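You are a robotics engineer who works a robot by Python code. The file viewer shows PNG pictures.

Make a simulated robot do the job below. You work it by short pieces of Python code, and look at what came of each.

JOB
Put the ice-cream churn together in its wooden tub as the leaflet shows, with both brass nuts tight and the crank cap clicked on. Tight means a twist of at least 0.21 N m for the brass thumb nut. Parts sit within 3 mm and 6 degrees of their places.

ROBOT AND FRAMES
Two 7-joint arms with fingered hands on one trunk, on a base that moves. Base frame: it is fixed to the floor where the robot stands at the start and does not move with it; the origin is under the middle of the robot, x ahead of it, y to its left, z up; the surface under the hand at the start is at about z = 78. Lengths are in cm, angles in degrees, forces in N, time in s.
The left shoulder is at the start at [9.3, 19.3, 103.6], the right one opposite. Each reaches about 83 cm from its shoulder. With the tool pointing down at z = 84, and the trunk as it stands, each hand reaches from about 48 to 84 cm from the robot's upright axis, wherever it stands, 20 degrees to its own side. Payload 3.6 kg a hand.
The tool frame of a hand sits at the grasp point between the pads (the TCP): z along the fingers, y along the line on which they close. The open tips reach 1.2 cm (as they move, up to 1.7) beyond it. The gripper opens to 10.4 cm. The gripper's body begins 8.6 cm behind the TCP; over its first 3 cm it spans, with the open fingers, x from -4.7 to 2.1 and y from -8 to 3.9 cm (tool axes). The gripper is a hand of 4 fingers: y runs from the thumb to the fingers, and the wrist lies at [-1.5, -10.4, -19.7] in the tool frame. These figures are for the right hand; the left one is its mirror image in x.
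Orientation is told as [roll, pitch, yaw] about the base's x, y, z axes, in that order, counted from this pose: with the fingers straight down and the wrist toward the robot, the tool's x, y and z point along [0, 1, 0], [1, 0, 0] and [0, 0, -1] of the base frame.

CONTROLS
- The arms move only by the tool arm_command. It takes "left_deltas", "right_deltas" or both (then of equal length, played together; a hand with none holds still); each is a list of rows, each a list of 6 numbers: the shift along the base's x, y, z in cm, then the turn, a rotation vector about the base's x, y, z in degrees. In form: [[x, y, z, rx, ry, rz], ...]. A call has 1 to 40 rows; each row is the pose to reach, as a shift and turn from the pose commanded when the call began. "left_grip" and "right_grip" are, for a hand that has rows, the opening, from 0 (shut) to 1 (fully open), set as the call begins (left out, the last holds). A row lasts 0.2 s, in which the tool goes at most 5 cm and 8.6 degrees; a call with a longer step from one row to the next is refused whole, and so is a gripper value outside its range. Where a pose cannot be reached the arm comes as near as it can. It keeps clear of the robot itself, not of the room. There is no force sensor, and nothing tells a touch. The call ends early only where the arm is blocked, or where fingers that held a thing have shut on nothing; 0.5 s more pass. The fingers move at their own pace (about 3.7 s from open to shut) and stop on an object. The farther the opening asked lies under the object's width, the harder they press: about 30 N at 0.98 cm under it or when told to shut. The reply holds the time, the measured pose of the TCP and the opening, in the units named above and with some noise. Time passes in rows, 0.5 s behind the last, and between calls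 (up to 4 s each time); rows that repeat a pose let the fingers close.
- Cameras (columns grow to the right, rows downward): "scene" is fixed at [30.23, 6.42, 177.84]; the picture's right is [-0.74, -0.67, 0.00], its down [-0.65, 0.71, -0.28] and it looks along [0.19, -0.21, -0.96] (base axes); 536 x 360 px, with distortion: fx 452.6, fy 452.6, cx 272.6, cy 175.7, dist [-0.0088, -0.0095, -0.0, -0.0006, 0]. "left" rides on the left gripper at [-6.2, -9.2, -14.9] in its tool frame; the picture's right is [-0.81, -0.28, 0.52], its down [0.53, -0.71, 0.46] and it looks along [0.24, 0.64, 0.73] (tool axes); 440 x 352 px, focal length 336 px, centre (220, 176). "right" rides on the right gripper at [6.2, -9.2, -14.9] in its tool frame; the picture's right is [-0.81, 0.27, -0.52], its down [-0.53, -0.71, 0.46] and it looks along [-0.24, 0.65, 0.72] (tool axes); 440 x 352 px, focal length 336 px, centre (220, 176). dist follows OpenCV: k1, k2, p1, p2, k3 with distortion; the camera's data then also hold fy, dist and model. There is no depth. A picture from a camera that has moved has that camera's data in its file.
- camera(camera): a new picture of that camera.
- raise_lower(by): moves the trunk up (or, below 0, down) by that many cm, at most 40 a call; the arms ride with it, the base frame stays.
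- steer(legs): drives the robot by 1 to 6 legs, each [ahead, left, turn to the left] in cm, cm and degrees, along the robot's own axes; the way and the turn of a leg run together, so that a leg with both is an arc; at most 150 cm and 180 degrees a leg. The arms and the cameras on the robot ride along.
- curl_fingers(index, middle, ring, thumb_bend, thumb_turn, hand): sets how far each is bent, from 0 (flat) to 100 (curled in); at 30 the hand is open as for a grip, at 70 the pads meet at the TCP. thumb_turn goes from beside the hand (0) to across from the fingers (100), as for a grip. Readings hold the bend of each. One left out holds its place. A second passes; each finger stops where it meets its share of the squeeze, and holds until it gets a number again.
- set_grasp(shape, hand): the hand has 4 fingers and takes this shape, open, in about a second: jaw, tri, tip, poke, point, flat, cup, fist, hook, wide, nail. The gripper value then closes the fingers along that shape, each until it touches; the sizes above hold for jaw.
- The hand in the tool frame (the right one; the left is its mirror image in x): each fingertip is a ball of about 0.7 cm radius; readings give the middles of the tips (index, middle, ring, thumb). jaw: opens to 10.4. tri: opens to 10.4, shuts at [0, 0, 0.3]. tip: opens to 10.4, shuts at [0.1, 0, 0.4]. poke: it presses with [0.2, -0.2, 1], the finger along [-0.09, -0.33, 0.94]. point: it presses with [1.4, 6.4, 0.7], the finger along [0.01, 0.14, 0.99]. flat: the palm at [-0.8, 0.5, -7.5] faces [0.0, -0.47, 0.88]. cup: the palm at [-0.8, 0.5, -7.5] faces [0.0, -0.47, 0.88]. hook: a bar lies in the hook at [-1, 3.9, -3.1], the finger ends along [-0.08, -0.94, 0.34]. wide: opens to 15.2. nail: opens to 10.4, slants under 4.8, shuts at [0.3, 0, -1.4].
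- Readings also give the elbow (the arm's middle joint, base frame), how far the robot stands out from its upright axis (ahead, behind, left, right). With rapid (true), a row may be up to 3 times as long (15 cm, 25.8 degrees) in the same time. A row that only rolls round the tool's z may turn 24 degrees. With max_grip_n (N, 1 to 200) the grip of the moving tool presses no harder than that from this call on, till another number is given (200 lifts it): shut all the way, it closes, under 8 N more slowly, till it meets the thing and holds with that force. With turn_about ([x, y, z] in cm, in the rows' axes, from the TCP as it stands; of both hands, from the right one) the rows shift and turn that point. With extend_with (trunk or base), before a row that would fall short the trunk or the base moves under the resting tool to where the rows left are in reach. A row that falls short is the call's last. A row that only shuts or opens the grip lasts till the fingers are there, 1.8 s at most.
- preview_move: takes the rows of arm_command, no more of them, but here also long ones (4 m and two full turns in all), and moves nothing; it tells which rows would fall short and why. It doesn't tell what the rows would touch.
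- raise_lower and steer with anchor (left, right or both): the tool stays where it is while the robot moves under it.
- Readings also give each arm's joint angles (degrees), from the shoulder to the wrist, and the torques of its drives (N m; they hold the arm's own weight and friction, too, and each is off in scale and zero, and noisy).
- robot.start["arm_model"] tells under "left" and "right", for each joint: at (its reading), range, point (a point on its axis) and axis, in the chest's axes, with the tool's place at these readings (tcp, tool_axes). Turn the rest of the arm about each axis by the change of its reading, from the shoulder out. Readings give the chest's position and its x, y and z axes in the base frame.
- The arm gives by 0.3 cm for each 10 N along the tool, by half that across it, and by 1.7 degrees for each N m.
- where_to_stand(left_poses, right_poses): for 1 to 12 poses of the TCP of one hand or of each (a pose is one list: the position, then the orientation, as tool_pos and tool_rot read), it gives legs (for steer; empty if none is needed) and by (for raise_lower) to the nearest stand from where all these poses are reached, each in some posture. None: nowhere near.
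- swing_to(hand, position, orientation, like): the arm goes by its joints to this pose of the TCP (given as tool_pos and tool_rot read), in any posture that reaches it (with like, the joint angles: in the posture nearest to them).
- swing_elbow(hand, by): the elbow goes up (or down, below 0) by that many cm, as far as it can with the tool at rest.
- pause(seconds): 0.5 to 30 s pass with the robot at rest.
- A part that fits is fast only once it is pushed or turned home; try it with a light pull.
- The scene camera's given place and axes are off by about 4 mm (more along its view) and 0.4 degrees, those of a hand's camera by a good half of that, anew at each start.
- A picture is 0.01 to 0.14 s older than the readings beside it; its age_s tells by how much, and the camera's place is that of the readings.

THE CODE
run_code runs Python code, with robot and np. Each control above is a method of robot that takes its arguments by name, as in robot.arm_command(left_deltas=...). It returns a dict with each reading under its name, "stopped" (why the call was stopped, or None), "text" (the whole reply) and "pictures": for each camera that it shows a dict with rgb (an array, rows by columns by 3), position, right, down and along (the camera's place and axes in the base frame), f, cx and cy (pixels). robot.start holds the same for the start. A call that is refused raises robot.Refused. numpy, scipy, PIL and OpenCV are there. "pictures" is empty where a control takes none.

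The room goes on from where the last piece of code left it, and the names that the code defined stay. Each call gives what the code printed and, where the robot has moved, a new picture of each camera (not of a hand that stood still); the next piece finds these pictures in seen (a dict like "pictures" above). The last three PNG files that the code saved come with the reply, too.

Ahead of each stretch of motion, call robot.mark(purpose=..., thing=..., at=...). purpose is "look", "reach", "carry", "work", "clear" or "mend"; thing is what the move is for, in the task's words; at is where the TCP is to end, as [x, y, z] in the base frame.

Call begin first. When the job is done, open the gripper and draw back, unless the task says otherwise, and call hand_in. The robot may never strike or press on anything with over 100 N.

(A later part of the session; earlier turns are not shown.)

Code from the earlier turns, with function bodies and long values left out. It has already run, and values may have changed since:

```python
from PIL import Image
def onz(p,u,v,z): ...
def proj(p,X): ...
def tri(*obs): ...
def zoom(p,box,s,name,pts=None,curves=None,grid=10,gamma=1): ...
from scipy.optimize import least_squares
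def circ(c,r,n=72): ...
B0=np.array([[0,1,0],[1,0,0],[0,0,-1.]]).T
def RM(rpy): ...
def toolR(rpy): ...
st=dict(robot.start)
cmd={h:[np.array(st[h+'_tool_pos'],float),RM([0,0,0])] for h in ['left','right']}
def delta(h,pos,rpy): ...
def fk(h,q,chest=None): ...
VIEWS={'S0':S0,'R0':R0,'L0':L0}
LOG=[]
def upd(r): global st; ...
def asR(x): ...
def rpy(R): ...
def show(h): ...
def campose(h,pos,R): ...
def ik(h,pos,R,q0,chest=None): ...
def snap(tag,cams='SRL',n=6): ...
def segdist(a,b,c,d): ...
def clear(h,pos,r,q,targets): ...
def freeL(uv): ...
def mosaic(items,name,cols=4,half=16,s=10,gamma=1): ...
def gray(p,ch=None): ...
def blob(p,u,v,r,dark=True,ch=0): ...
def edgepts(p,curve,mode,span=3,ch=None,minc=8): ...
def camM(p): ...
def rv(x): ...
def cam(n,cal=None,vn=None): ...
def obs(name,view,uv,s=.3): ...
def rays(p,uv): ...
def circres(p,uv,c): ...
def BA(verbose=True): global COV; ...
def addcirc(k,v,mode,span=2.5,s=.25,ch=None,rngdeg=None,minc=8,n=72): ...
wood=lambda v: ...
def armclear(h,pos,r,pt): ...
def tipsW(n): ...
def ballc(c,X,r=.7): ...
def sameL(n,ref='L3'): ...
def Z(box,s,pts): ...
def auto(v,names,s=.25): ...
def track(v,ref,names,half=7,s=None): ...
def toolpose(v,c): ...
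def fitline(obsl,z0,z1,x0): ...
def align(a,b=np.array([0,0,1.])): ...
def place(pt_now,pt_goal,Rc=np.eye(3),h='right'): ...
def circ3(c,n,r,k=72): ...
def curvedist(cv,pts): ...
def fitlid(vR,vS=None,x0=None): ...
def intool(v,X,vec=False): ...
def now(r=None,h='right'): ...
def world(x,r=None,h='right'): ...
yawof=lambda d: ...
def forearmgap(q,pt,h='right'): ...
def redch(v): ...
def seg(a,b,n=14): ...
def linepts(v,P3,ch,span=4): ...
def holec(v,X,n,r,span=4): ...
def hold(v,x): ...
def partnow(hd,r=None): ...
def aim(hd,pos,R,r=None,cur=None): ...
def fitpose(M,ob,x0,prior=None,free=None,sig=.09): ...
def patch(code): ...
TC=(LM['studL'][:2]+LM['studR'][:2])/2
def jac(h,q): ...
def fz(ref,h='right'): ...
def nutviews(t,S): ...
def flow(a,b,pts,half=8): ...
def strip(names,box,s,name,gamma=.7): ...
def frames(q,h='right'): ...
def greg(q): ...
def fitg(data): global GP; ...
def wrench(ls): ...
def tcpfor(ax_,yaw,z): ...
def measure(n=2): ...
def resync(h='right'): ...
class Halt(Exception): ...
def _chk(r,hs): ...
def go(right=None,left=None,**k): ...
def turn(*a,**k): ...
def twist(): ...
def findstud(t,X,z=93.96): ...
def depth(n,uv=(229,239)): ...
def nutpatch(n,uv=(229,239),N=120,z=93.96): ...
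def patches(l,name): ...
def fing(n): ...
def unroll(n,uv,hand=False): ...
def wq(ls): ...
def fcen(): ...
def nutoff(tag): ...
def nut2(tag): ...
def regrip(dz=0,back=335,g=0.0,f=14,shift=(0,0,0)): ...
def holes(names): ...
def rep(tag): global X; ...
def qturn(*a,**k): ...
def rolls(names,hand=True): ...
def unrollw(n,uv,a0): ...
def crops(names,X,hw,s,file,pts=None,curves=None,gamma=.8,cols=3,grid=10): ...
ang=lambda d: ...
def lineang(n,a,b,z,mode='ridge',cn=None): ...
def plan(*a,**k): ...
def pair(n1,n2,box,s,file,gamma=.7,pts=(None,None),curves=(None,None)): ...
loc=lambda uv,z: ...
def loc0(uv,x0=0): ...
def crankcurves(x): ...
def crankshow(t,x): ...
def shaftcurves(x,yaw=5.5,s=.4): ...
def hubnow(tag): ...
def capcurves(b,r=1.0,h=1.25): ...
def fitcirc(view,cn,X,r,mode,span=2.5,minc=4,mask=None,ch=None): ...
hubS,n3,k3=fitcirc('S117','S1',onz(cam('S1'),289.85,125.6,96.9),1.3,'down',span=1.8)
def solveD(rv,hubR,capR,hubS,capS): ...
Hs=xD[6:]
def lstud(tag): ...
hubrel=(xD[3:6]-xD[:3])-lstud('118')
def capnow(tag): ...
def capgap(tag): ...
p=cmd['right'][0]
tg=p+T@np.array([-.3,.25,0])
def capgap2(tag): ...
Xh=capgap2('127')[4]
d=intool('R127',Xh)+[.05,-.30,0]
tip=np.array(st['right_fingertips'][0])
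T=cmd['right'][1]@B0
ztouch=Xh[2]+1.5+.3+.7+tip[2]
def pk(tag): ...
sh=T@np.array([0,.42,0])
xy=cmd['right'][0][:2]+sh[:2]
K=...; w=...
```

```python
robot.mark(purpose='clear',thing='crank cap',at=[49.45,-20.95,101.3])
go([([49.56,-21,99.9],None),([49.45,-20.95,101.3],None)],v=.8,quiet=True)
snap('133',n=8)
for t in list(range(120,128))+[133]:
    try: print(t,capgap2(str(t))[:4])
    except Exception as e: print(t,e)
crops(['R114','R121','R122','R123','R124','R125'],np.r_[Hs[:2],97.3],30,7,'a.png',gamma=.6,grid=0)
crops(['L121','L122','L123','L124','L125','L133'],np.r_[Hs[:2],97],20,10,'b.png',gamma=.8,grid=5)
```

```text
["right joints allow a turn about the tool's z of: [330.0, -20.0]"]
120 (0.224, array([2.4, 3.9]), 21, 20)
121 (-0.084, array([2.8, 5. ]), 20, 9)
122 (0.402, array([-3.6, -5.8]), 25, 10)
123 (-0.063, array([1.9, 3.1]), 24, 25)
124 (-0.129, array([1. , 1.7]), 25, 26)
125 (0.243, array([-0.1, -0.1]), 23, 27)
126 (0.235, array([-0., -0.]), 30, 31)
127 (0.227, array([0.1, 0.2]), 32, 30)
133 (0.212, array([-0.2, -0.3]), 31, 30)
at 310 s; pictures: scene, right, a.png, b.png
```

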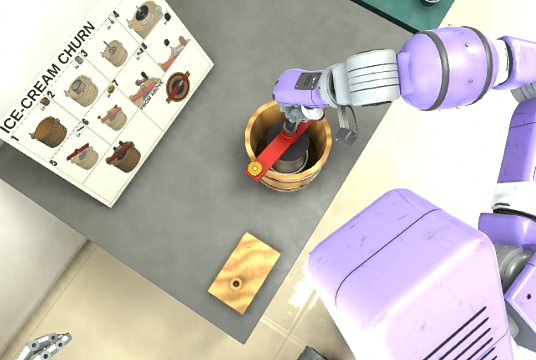

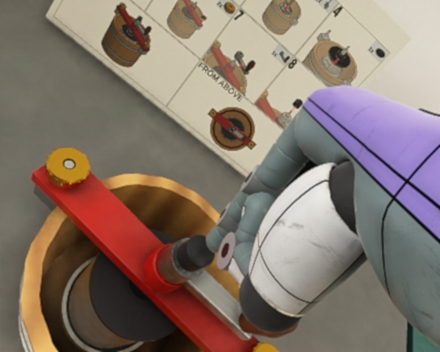

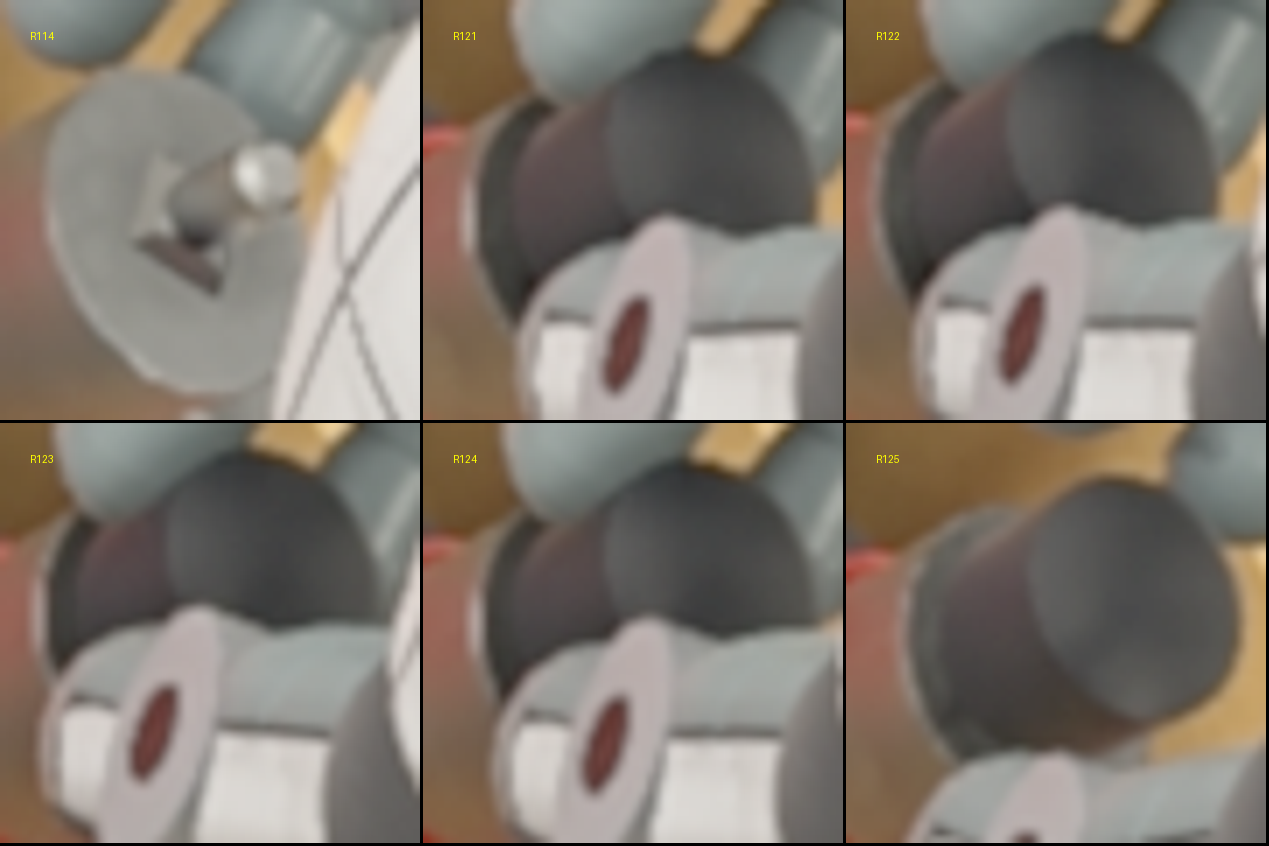

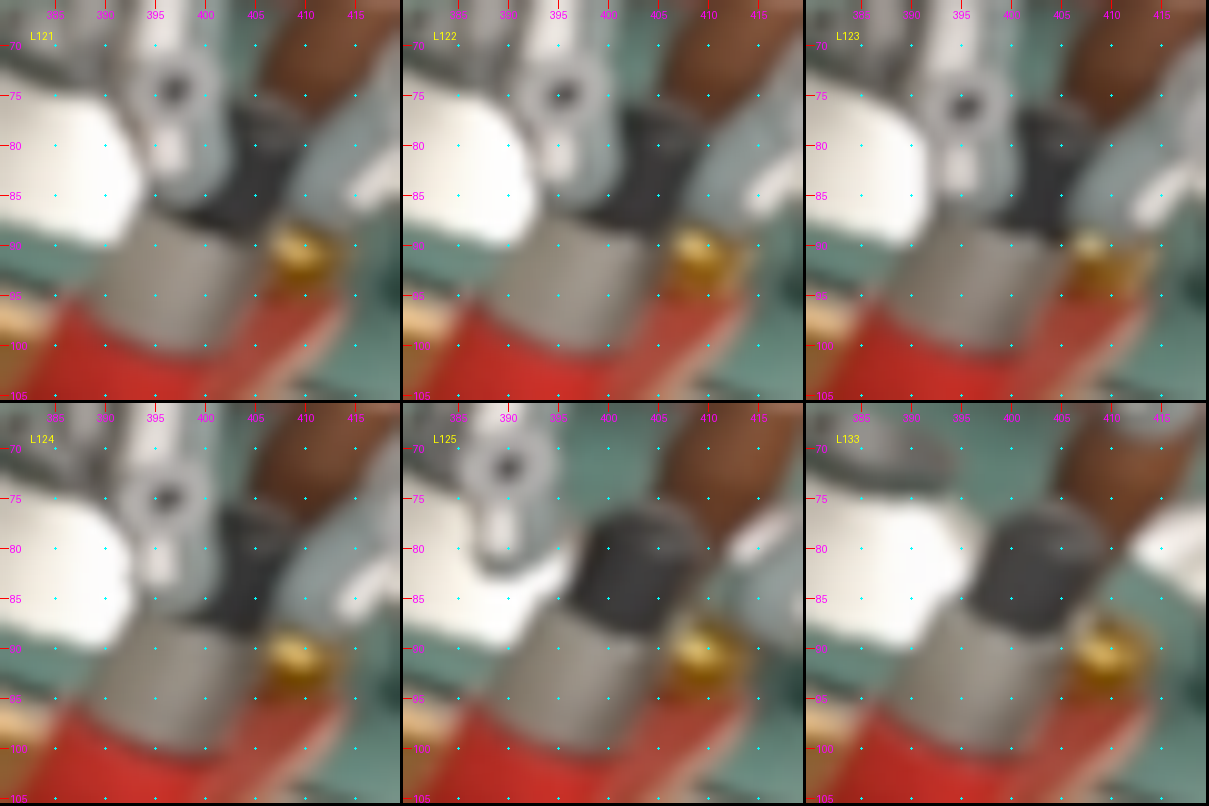

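```python
Xh=capgap2('133')[4];d=intool('R133',Xh);print(d)
T=cmd['right'][1]@B0
tg=cmd['right'][0]+T@np.array([d[0]+.07,d[1]-.28,0]);tg[2]=98.25
robot.mark(purpose='work',thing='crank cap',at=[float(k) for k in tg])
upd(robot.set_grasp(shape='tri',hand='right'));show('right')
go([(tg+[0,0,1.6],None)],v=.4,right_grip=0.30)
snap('134');print(intool('R134',lstud('134')+hubrel))
```

```text
[0.03 0.52 4.39]
right cmd [ 49.45 -20.95 101.3 ] [ 0.  0. 18.] | read [49.22, -21.05, 101.3] [0.2, 0.4, 17.8] open 9.65 bend [32.0, 32.0, 95.0, 34.0, 98.0]
   q [144.6, 68.7, -97.4, 122.7, -97.9, 67.8, -140.2] tau [9.68, -3.39, 7.49, -2.47, -0.39, -0.49, 0.05] tips [[0.77, 5.76, 0.44], [-0.92, 5.64, 0.49], [-2.44, -0.71, -5.53], [0.0, -5.74, 0.22]]
right cmd [ 49.65 -20.78  99.85] [ 0.  0. 18.] | read [49.68, -20.73, 100.05] [0.2, 0.4, 17.8] open 3.17 bend [58.0, 58.0, 95.0, 59.0, 100.0]
   q [142.8, 68.1, -98.1, 122.8, -100.0, 66.3, -139.2] tau [10.02, -3.0, 6.97, -1.99, -0.35, -0.46, 0.04] tips [[0.73, 2.34, 0.43], [-0.91, 2.23, 0.38], [-2.44, -0.71, -5.53], [0.04, -2.14, 0.34]]
["right joints allow a turn about the tool's z of: [330.0, -20.0]"]
[-0.21  0.01  3.03]
at 312 s; pictures: scene, right
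```

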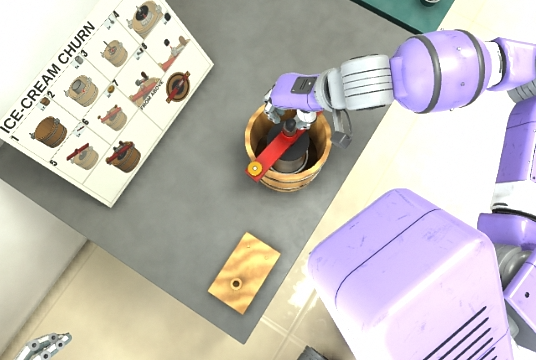

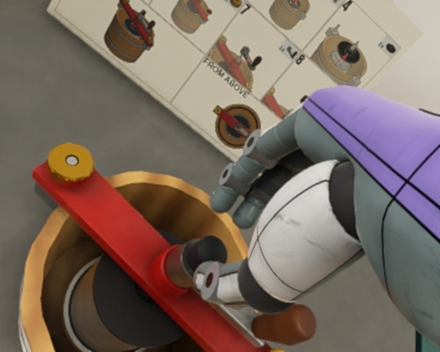

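```python
tg=cmd['right'][0]+T@np.array([-.12,-.2,0]);tg[2]=98.15
go([(tg,None)],v=.8,quiet=True)
go([(None,None)],right_grip=0.0,max_grip_n=10,quiet=True)
D,w=capnow('135');print(capgap('135'),fcen())
go([(cmd['right'][0]+[0,0,.5],None)],v=.2,quiet=True)
D,w=capnow('136');print(capgap('136'),fcen())
```

```text
["right joints allow a turn about the tool's z of: [310.0, -20.0]"]
["right joints allow a turn about the tool's z of: [310.0, -20.0]"]
135 cmd z 98.15 tcp [ 49.36 -20.87  98.02] cap uv [229.73 237.88] D R [0.03 0.1  1.27] D S [ 0.03 -0.08  1.27] F [ 0.44  0.42 -1.48 -0.    0.   -0.02] op 1.16
(1.531, array([-0.5, -0.8]), 19, 34) (array([-0.11, -0.  ]), 1.49)
["right joints allow a turn about the tool's z of: [330.0, -20.0]"]
136 cmd z 98.65 tcp [ 49.48 -20.97  98.62] cap uv [228.11 238.23] D R [ 0.1  -0.03  1.87] D S [ 0.11 -0.05  1.87] F [-0.76  2.09 -2.73  0.01  0.   -0.05] op 0.97
(1.608, array([-0.5, -0.8]), 22, 34) (array([-0.12, -0.06]), 1.54)
at 316 s; pictures: scene, right, cap135.png, cap136.png
```

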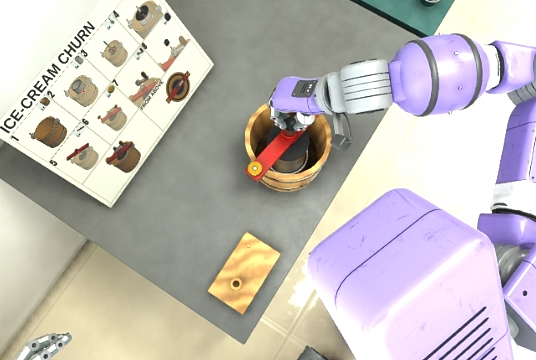

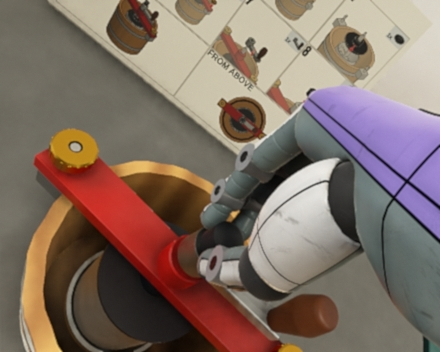

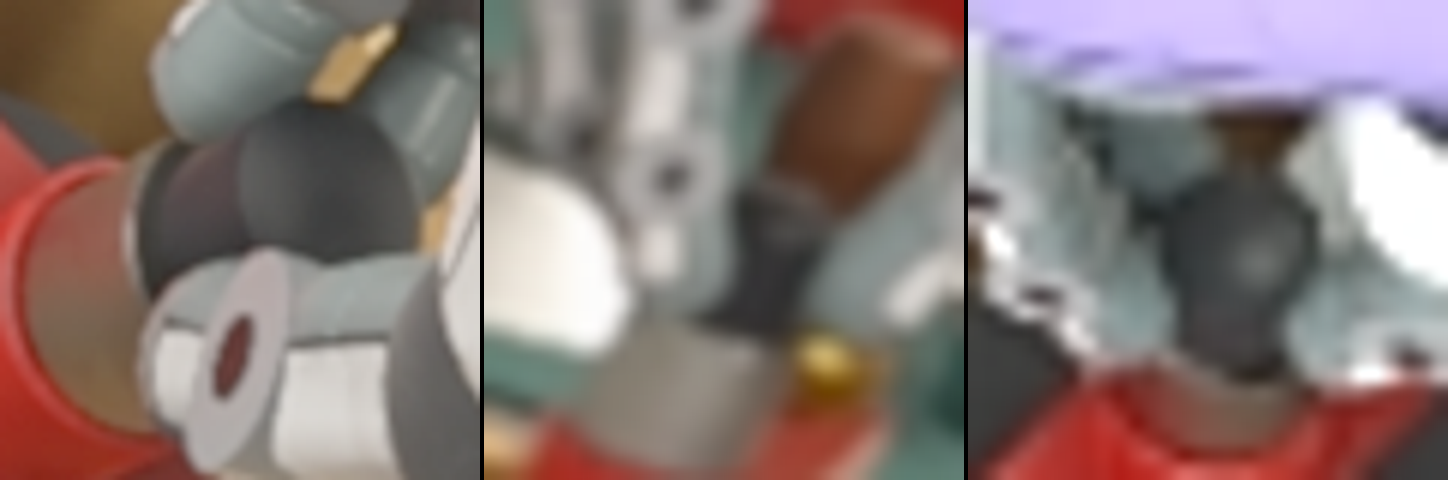

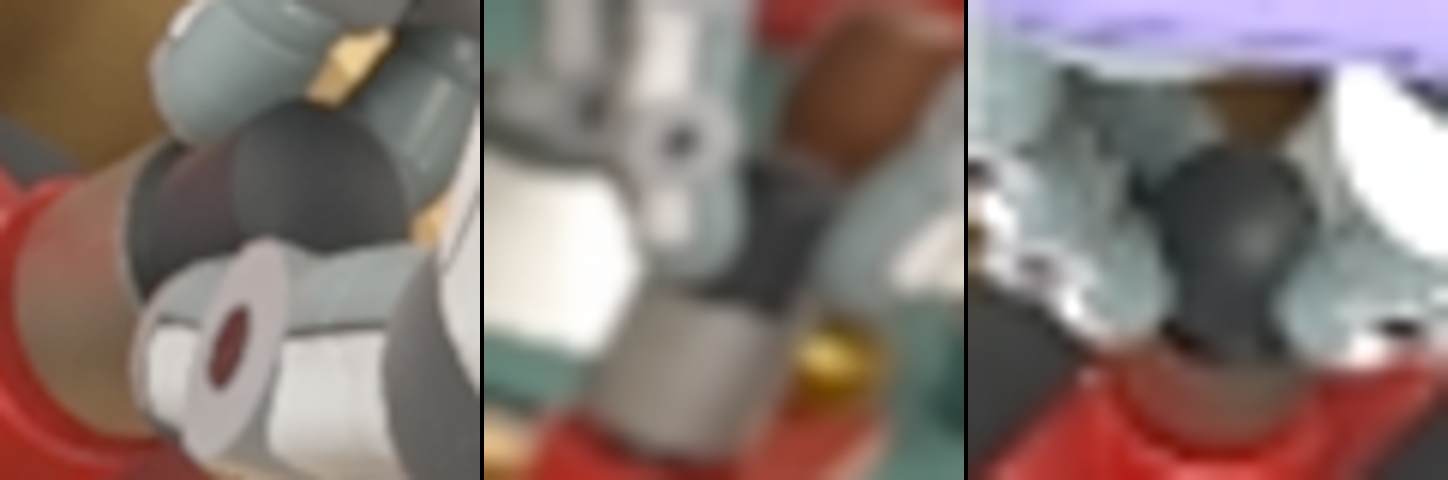

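```python
go([(np.r_[cmd['right'][0][:2],97.85],None)],v=.2,quiet=True)
D,w=capnow('137');print(capgap('137'),fcen())
crops(['L115','L133','L136','L137'],np.r_[Hs[:2],94],32,6,'b.png',gamma=.8,grid=10,cols=4)
```

```text
["right joints allow a turn about the tool's z of: [330.0, -20.0]"]
137 cmd z 97.85 tcp [ 49.54 -20.98  98.03] cap uv [228.83 237.16] D R [0.1  0.02 1.28] D S [ 0.11 -0.09  1.28] F [ 0.33  3.97  2.28  0.02 -0.   -0.07] op 0.92
(1.534, array([-0.5, -0.9]), 20, 34) (array([-0.11,  0.04]), 1.45)
at 317 s; pictures: scene, right, cap137.png, b.png
```

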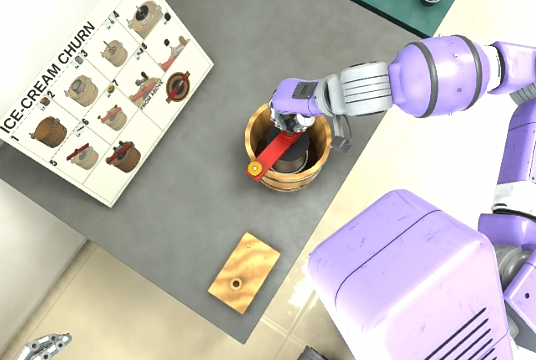

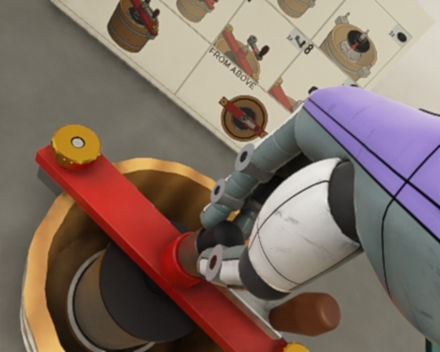

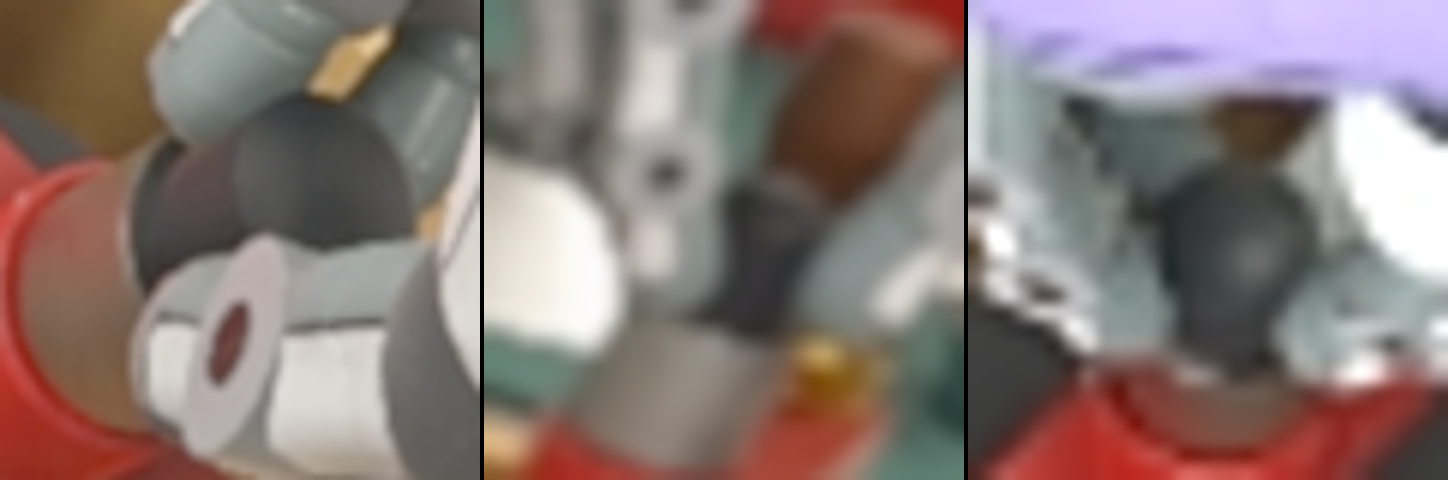

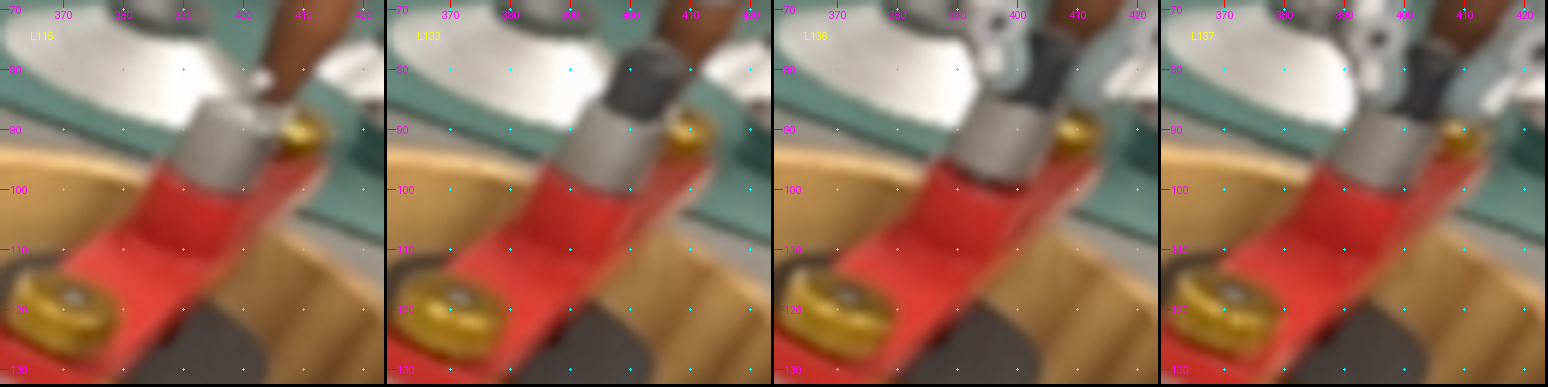

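```python
robot.mark(purpose='clear',thing='crank cap',at=[44,-36,107])
go([(None,None)],right_grip=0.35,max_grip_n=200,quiet=True)
p=cmd['right'][0]
W=[(p+[0,0,6],None),([45,-36,107],[0,0,10])]
go(W,v=2.5,preview=True)
go(W,v=2.5,right_grip=0.6)
snap('138',n=10)
zoom(S138,(232,80,345,195),9,'a.png',grid=10,gamma=.8)
zoom(L138,(310,50,440,200),7,'b.png',grid=0,gamma=.8)
zoom(R138,(0,60,260,320),4,'c.png',grid=0,gamma=.7)
```

```text
["right joints allow a turn about the tool's z of: [330.0, -20.0]"]
12 rows: every row is in reach
right cmd [ 45. -36. 107.] [ 0.  0. 10.] | read [44.91, -36.26, 106.91] [0.6, 0.0, 10.0] open 6.15 bend [46.0, 46.0, 95.0, 47.0, 100.0]
   q [150.0, 88.0, -89.0, 115.4, -87.6, 80.7, -161.0] tau [6.9, -5.55, 6.74, -1.19, -0.25, -0.46, -0.04] tips [[0.93, 3.83, 0.44], [-0.89, 3.76, 0.4], [-2.58, -0.76, -5.51], [0.0, -3.94, 0.35]]
["right joints allow a turn about the tool's z of: [90.0, 0.0]"]
at 321 s; pictures: scene, right, a.png, b.png, c.png
```

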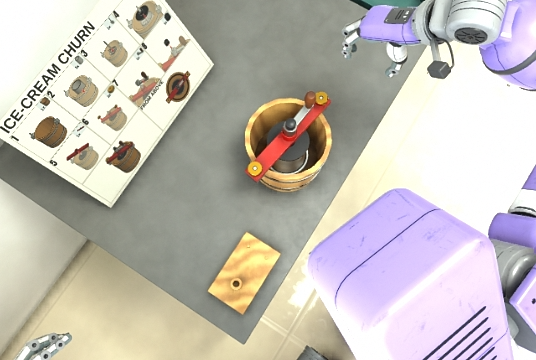

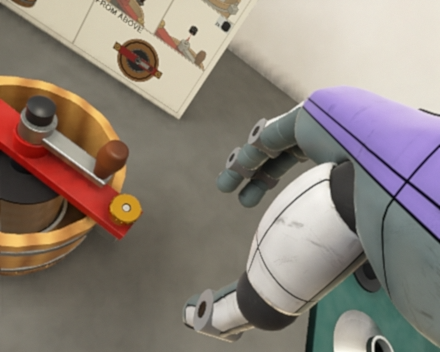

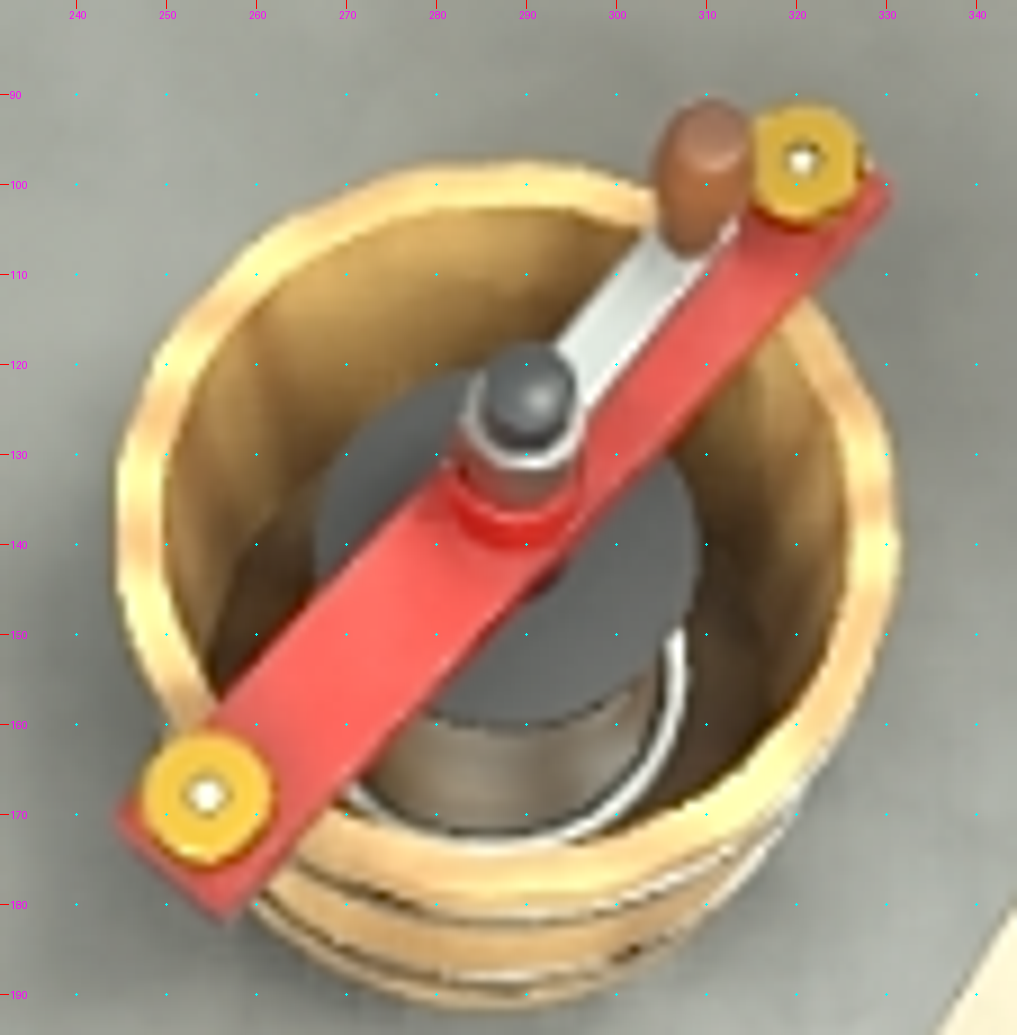

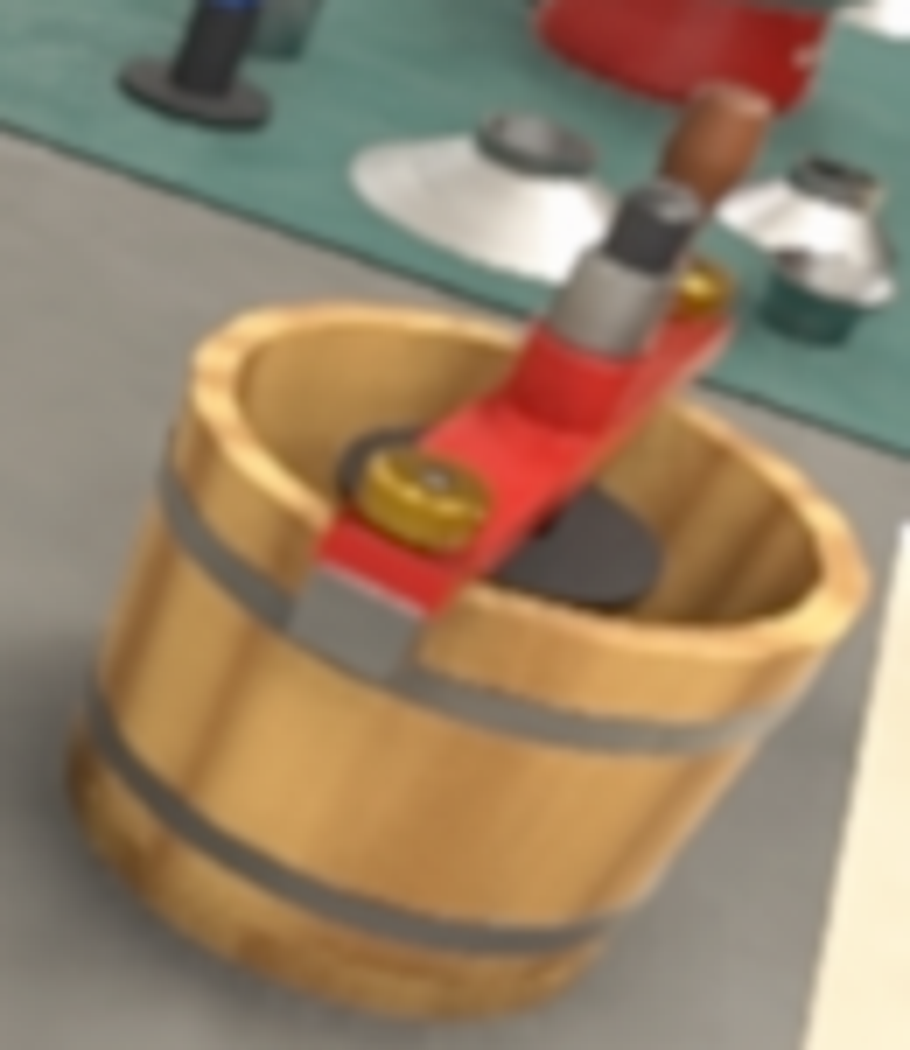

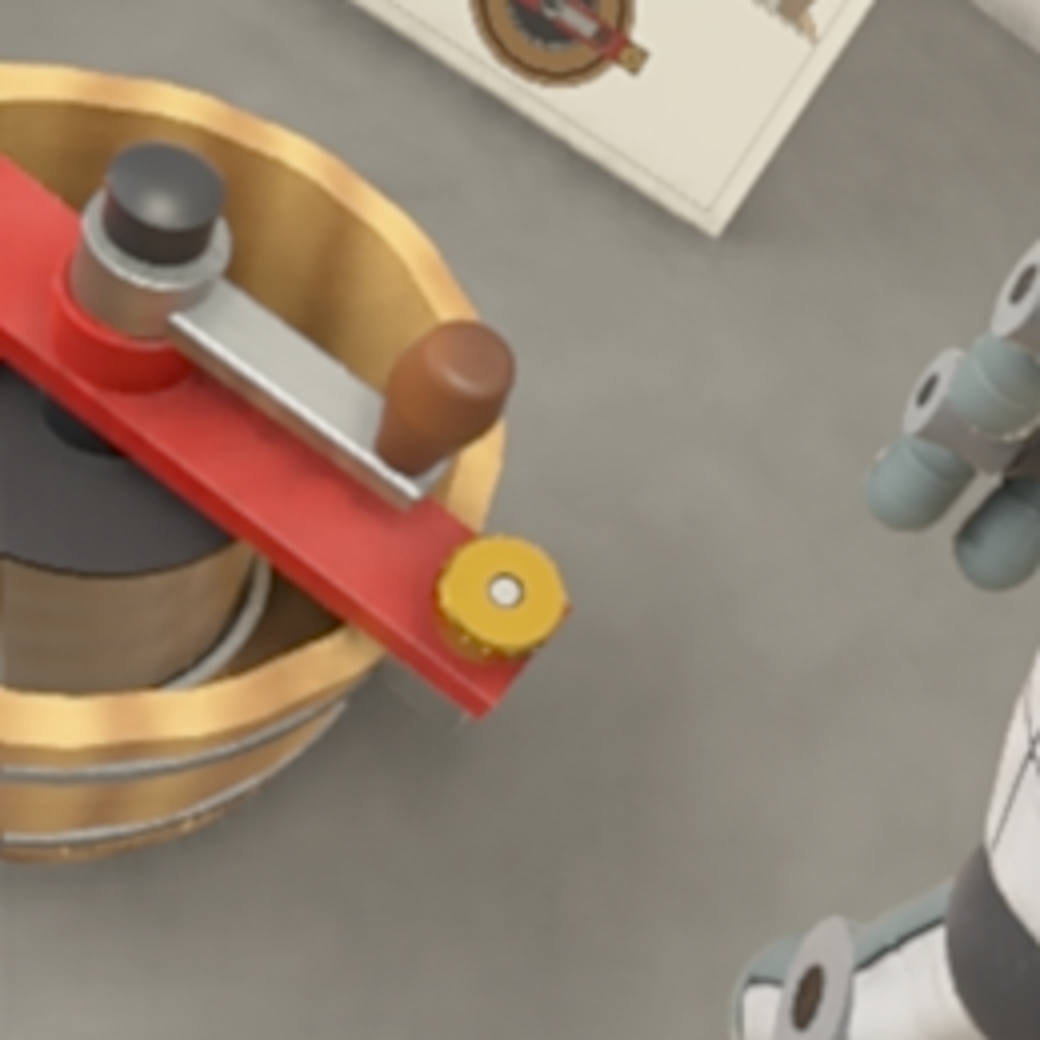

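```python
print('crank R',lineang('R138',(47,142),(98,180),95.75),'bar R',lineang('R138',(20,156),(112,227),92.65))
print('crank S',lineang('S138',(295,115.5),(302.5,106.8),95.75,'any','S1'),lineang('S138',(299,122),(309,110.3),95.75,'any','S1'))
cs=cam('S1');a=onz(cs,*blob(S138,254.5,167.9,4,dark=False,ch=2),93.96);b=onz(cs,*blob(S138,320.6,97.4,4,dark=False,ch=2),93.96);C=(a+b)/2
print('studs',a,b,'yaw',ang(a-b)-90,'shift',np.linalg.norm(C[:2]-TC[:2]))
uv,n,k=fitcirc('S138','S1',np.r_[C[:2],98.3],1.0,'any',span=2);print('cap off',onz(cs,*uv,98.3)[:2]-C[:2])
print('knob',ang(onz(cs,310.5,94.5,99.9)-onz(cs,*uv,98.3))+90)
print(depth('R133',proj(cam('R133'),lstud('133'))),depth('R137',proj(cam('R137'),lstud('137'))))
for z in(88.5,89,89.5):
    uv,n,k=fitcirc('S138','S1',np.r_[C[:2],z],4.45,'any',span=3,mask=lambda u,v:abs(u+v)>16);print(z,onz(cs,*uv,z)[:2]-C[:2],n)
zoom(S138,(255,110,320,180),12,'a.png',curves=[k],grid=0,gamma=.7)
M=Image.new('RGB',(1076,360));M.paste(Image.fromarray(VIEWS['S1']['rgb'].astype(np.uint8)),(0,0));M.paste(Image.fromarray(S138['rgb'].astype(np.uint8)),(540,0));M.save('b.png')
```

```text
crank R (np.float64(2.9), array([ 49.36, -24.95]), 40) bar R (np.float64(0.6), array([ 48.36, -25.88]), 40)
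crank S (np.float64(4.6), array([ 50.78, -24.81]), 40) (np.float64(4.4), array([ 49.28, -24.71]), 40)
studs [ 49.66 -10.75  93.96] [ 49.94 -30.77  93.96] yaw 0.7988460904144574 shift 3.217239010615984
cap off [-0.06 -0.25]
knob 5.477526572278336
(0.047, 0.003) (0.051, 0.001)
88.5 [ 0.05 -0.18] 51
89 [-0.04 -0.05] 51
89.5 [-0.14  0.09] 52
at 321 s; pictures: a.png, b.png
```

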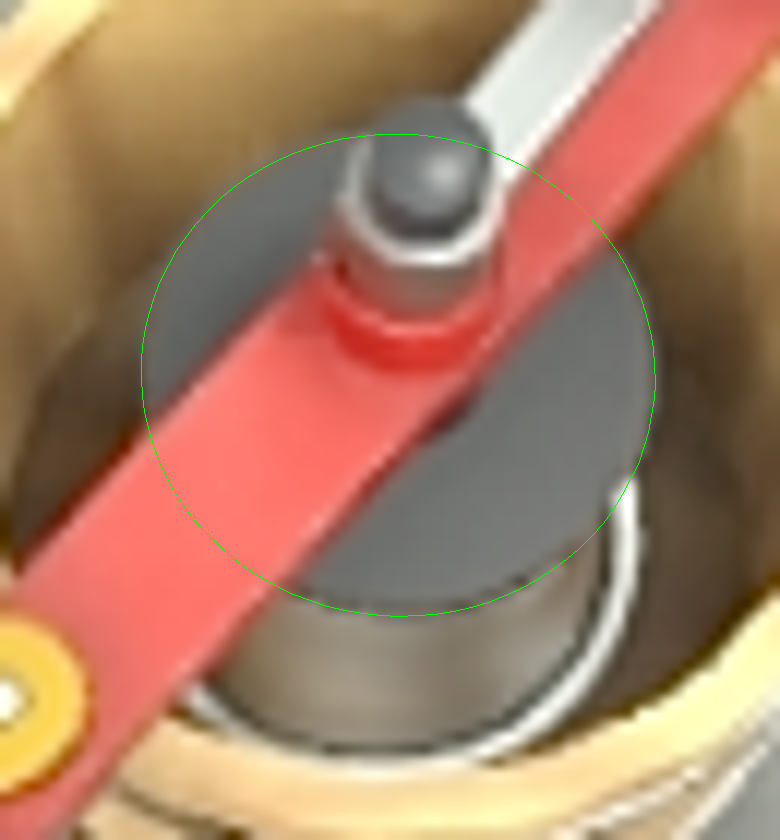

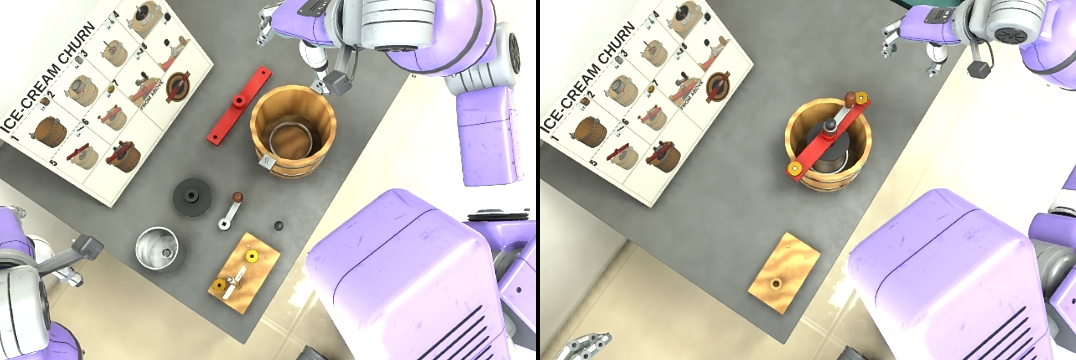

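```python
def fc(view,X,r,mode,**k):
    cn={'S':'S1','L':'L26'}.get(view[0],view);return fitcirc(view,cn,np.array(X),r,mode,**k)
c=cam('R138');sr=blob(R138,126,207.5,6,dark=False,ch=2);XR=onz(c,*sr,93.96);C8=XR+[-.14,10.02,0];print(XR)
hub8=fc('R138',C8+[-.07,-.24,2.9],1.25,'ridge',span=3,minc=2,mask=lambda u,v:v>-3)
cap8=fc('R138',C8+[-.07,-.26,4.35],1.0,'any',span=3)
boss8=fc('R138',C8+[0,0,.8],1.45,'ridge',span=2.5,minc=2,mask=lambda u,v:v>-4 and u<3,ch=0)
C3=lstud('126')+[.14,-10.02,0]
hub3=fc('R126',C3+[-.1,-.26,2.95],1.25,'ridge',span=3,minc=2,mask=lambda u,v:u<3 and v>-17)
cap3=fc('R126',C3+[-.1,-.27,4.4],1.0,'any',span=3,mask=lambda u,v:v<5 or u<-6)
boss3=fc('R126',C3+[0,0,.8],1.45,'ridge',span=3,minc=2,mask=lambda u,v:u<0,ch=0)
hubs_=fc('S138',C+[-.07,-.22,2.9],1.3,'down',span=1.8,mask=lambda u,v:v>0)
caps_=fc('S138',C+[-.07,-.25,4.35],1.0,'up',span=1.8,mask=lambda u,v:v<1.5 and not(u<0 and v<-1.5))
print([x[:2] for x in(hub8,cap8,boss8,hub3,cap3,boss3,hubs_,caps_)])
a1=zoom(R138,(5,88,75,165),8,None,curves=[hub8[2],cap8[2],boss8[2]],grid=0,gamma=.7);a2=zoom(R126,(140,218,217,295),8,None,curves=[hub3[2],cap3[2],boss3[2]],grid=0,gamma=.7)
M=Image.new('RGB',(1180,616));M.paste(a1,(0,0));M.paste(a2,(564,0));M.save('a.png')
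c3=cam('R126');sl3=proj(c3,lstud('126'));cs=cam('S1');u=np.array([-.14,10.02,0])
def f(x):
    h,cp,bo,o8,o3=x[:3],x[3:6],x[6:9],x[9:12],x[12:15]
    return np.r_[(proj(c,C8+o8-u)-sr)/.2,(proj(c,C8+o8+h)-hub8[0])/.4,(proj(c,C8+o8+cp)-cap8[0])/.4,(proj(c,C8+o8+bo)-boss8[0])/.6,
      (proj(c3,C3+o3+u)-sl3)/.2,(proj(c3,C3+o3+h)-hub3[0])/.4,(proj(c3,C3+o3+cp)-cap3[0])/.4,(proj(c3,C3+o3+bo)-boss3[0])/.6,
      (proj(cs,C+h)-hubS)/.2,(proj(cs,C+h)-hubs_[0])/.3,(proj(cs,C+cp)-caps_[0])/.3,o8[2]/.15,o3[2]/.15,bo[:2]/.06]
s=least_squares(f,np.r_[0,-.2,2.9,0,-.2,4.3,0,0,.8,np.zeros(6)]);print(s.x.round(3),np.sqrt(np.diag(np.linalg.inv(s.jac.T@s.jac))).round(3),s.fun.round(1))
```

```text
[ 50.01 -30.71  93.96]
[(array([ 39.21, 117.23]), 52), (array([ 41.05, 105.96]), 79), (array([ 33.18, 130.78]), 27), (array([185.45, 260.93]), 39), (array([197.31, 253.65]), 59), (array([169.13, 267.58]), 44), (array([289.82, 125.55]), 45), (array([290.48, 122.79]), 30)]
[-0.05 -0.23  2.82 -0.08 -0.23  4.39 -0.06  0.    0.6  -0.06  0.    0.13 -0.08 -0.05  0.14] [0.04 0.03 0.07 0.05 0.03 0.08 0.05 0.04 0.1  0.06 0.02 0.11 0.03 0.02 0.06] [ 0.  -0.4 -0.7  0.9  0.2 -0.4  0.6  0.5 -0.2  0.5  0.9 -0.7 -0.5  0.3 -0.1 -0.7 -0.2  0.1  0.5  0.5 -0.1 -0.7  0.9  0.9 -0.9  0.1]
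at 321 s; pictures: a.png
```

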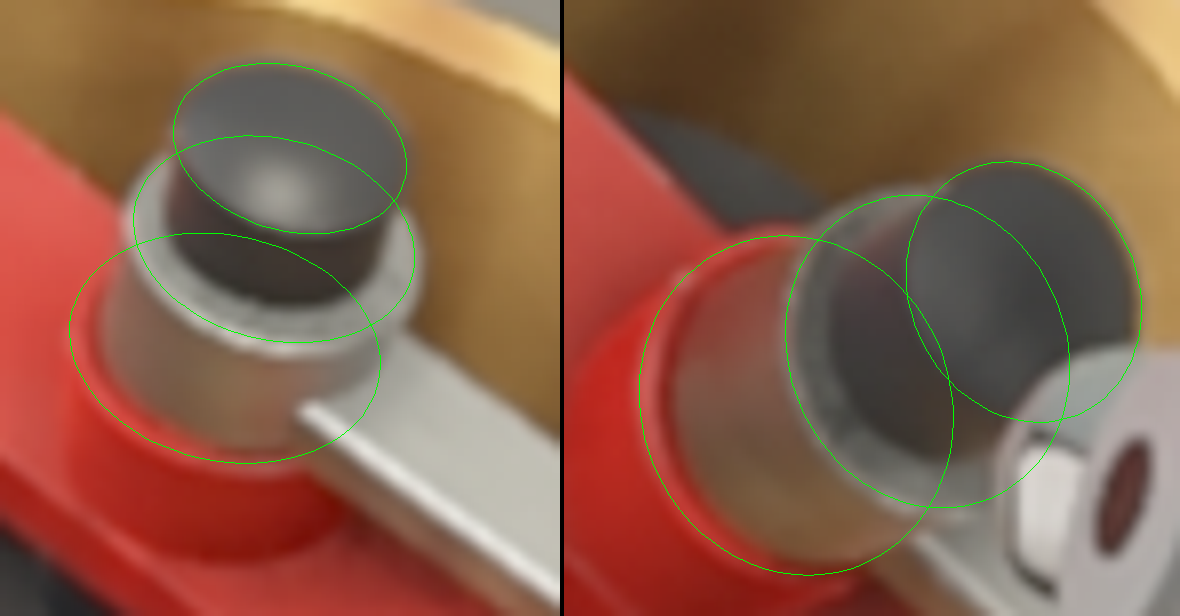

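Request:
hand_in()

```text
Handed in.
```

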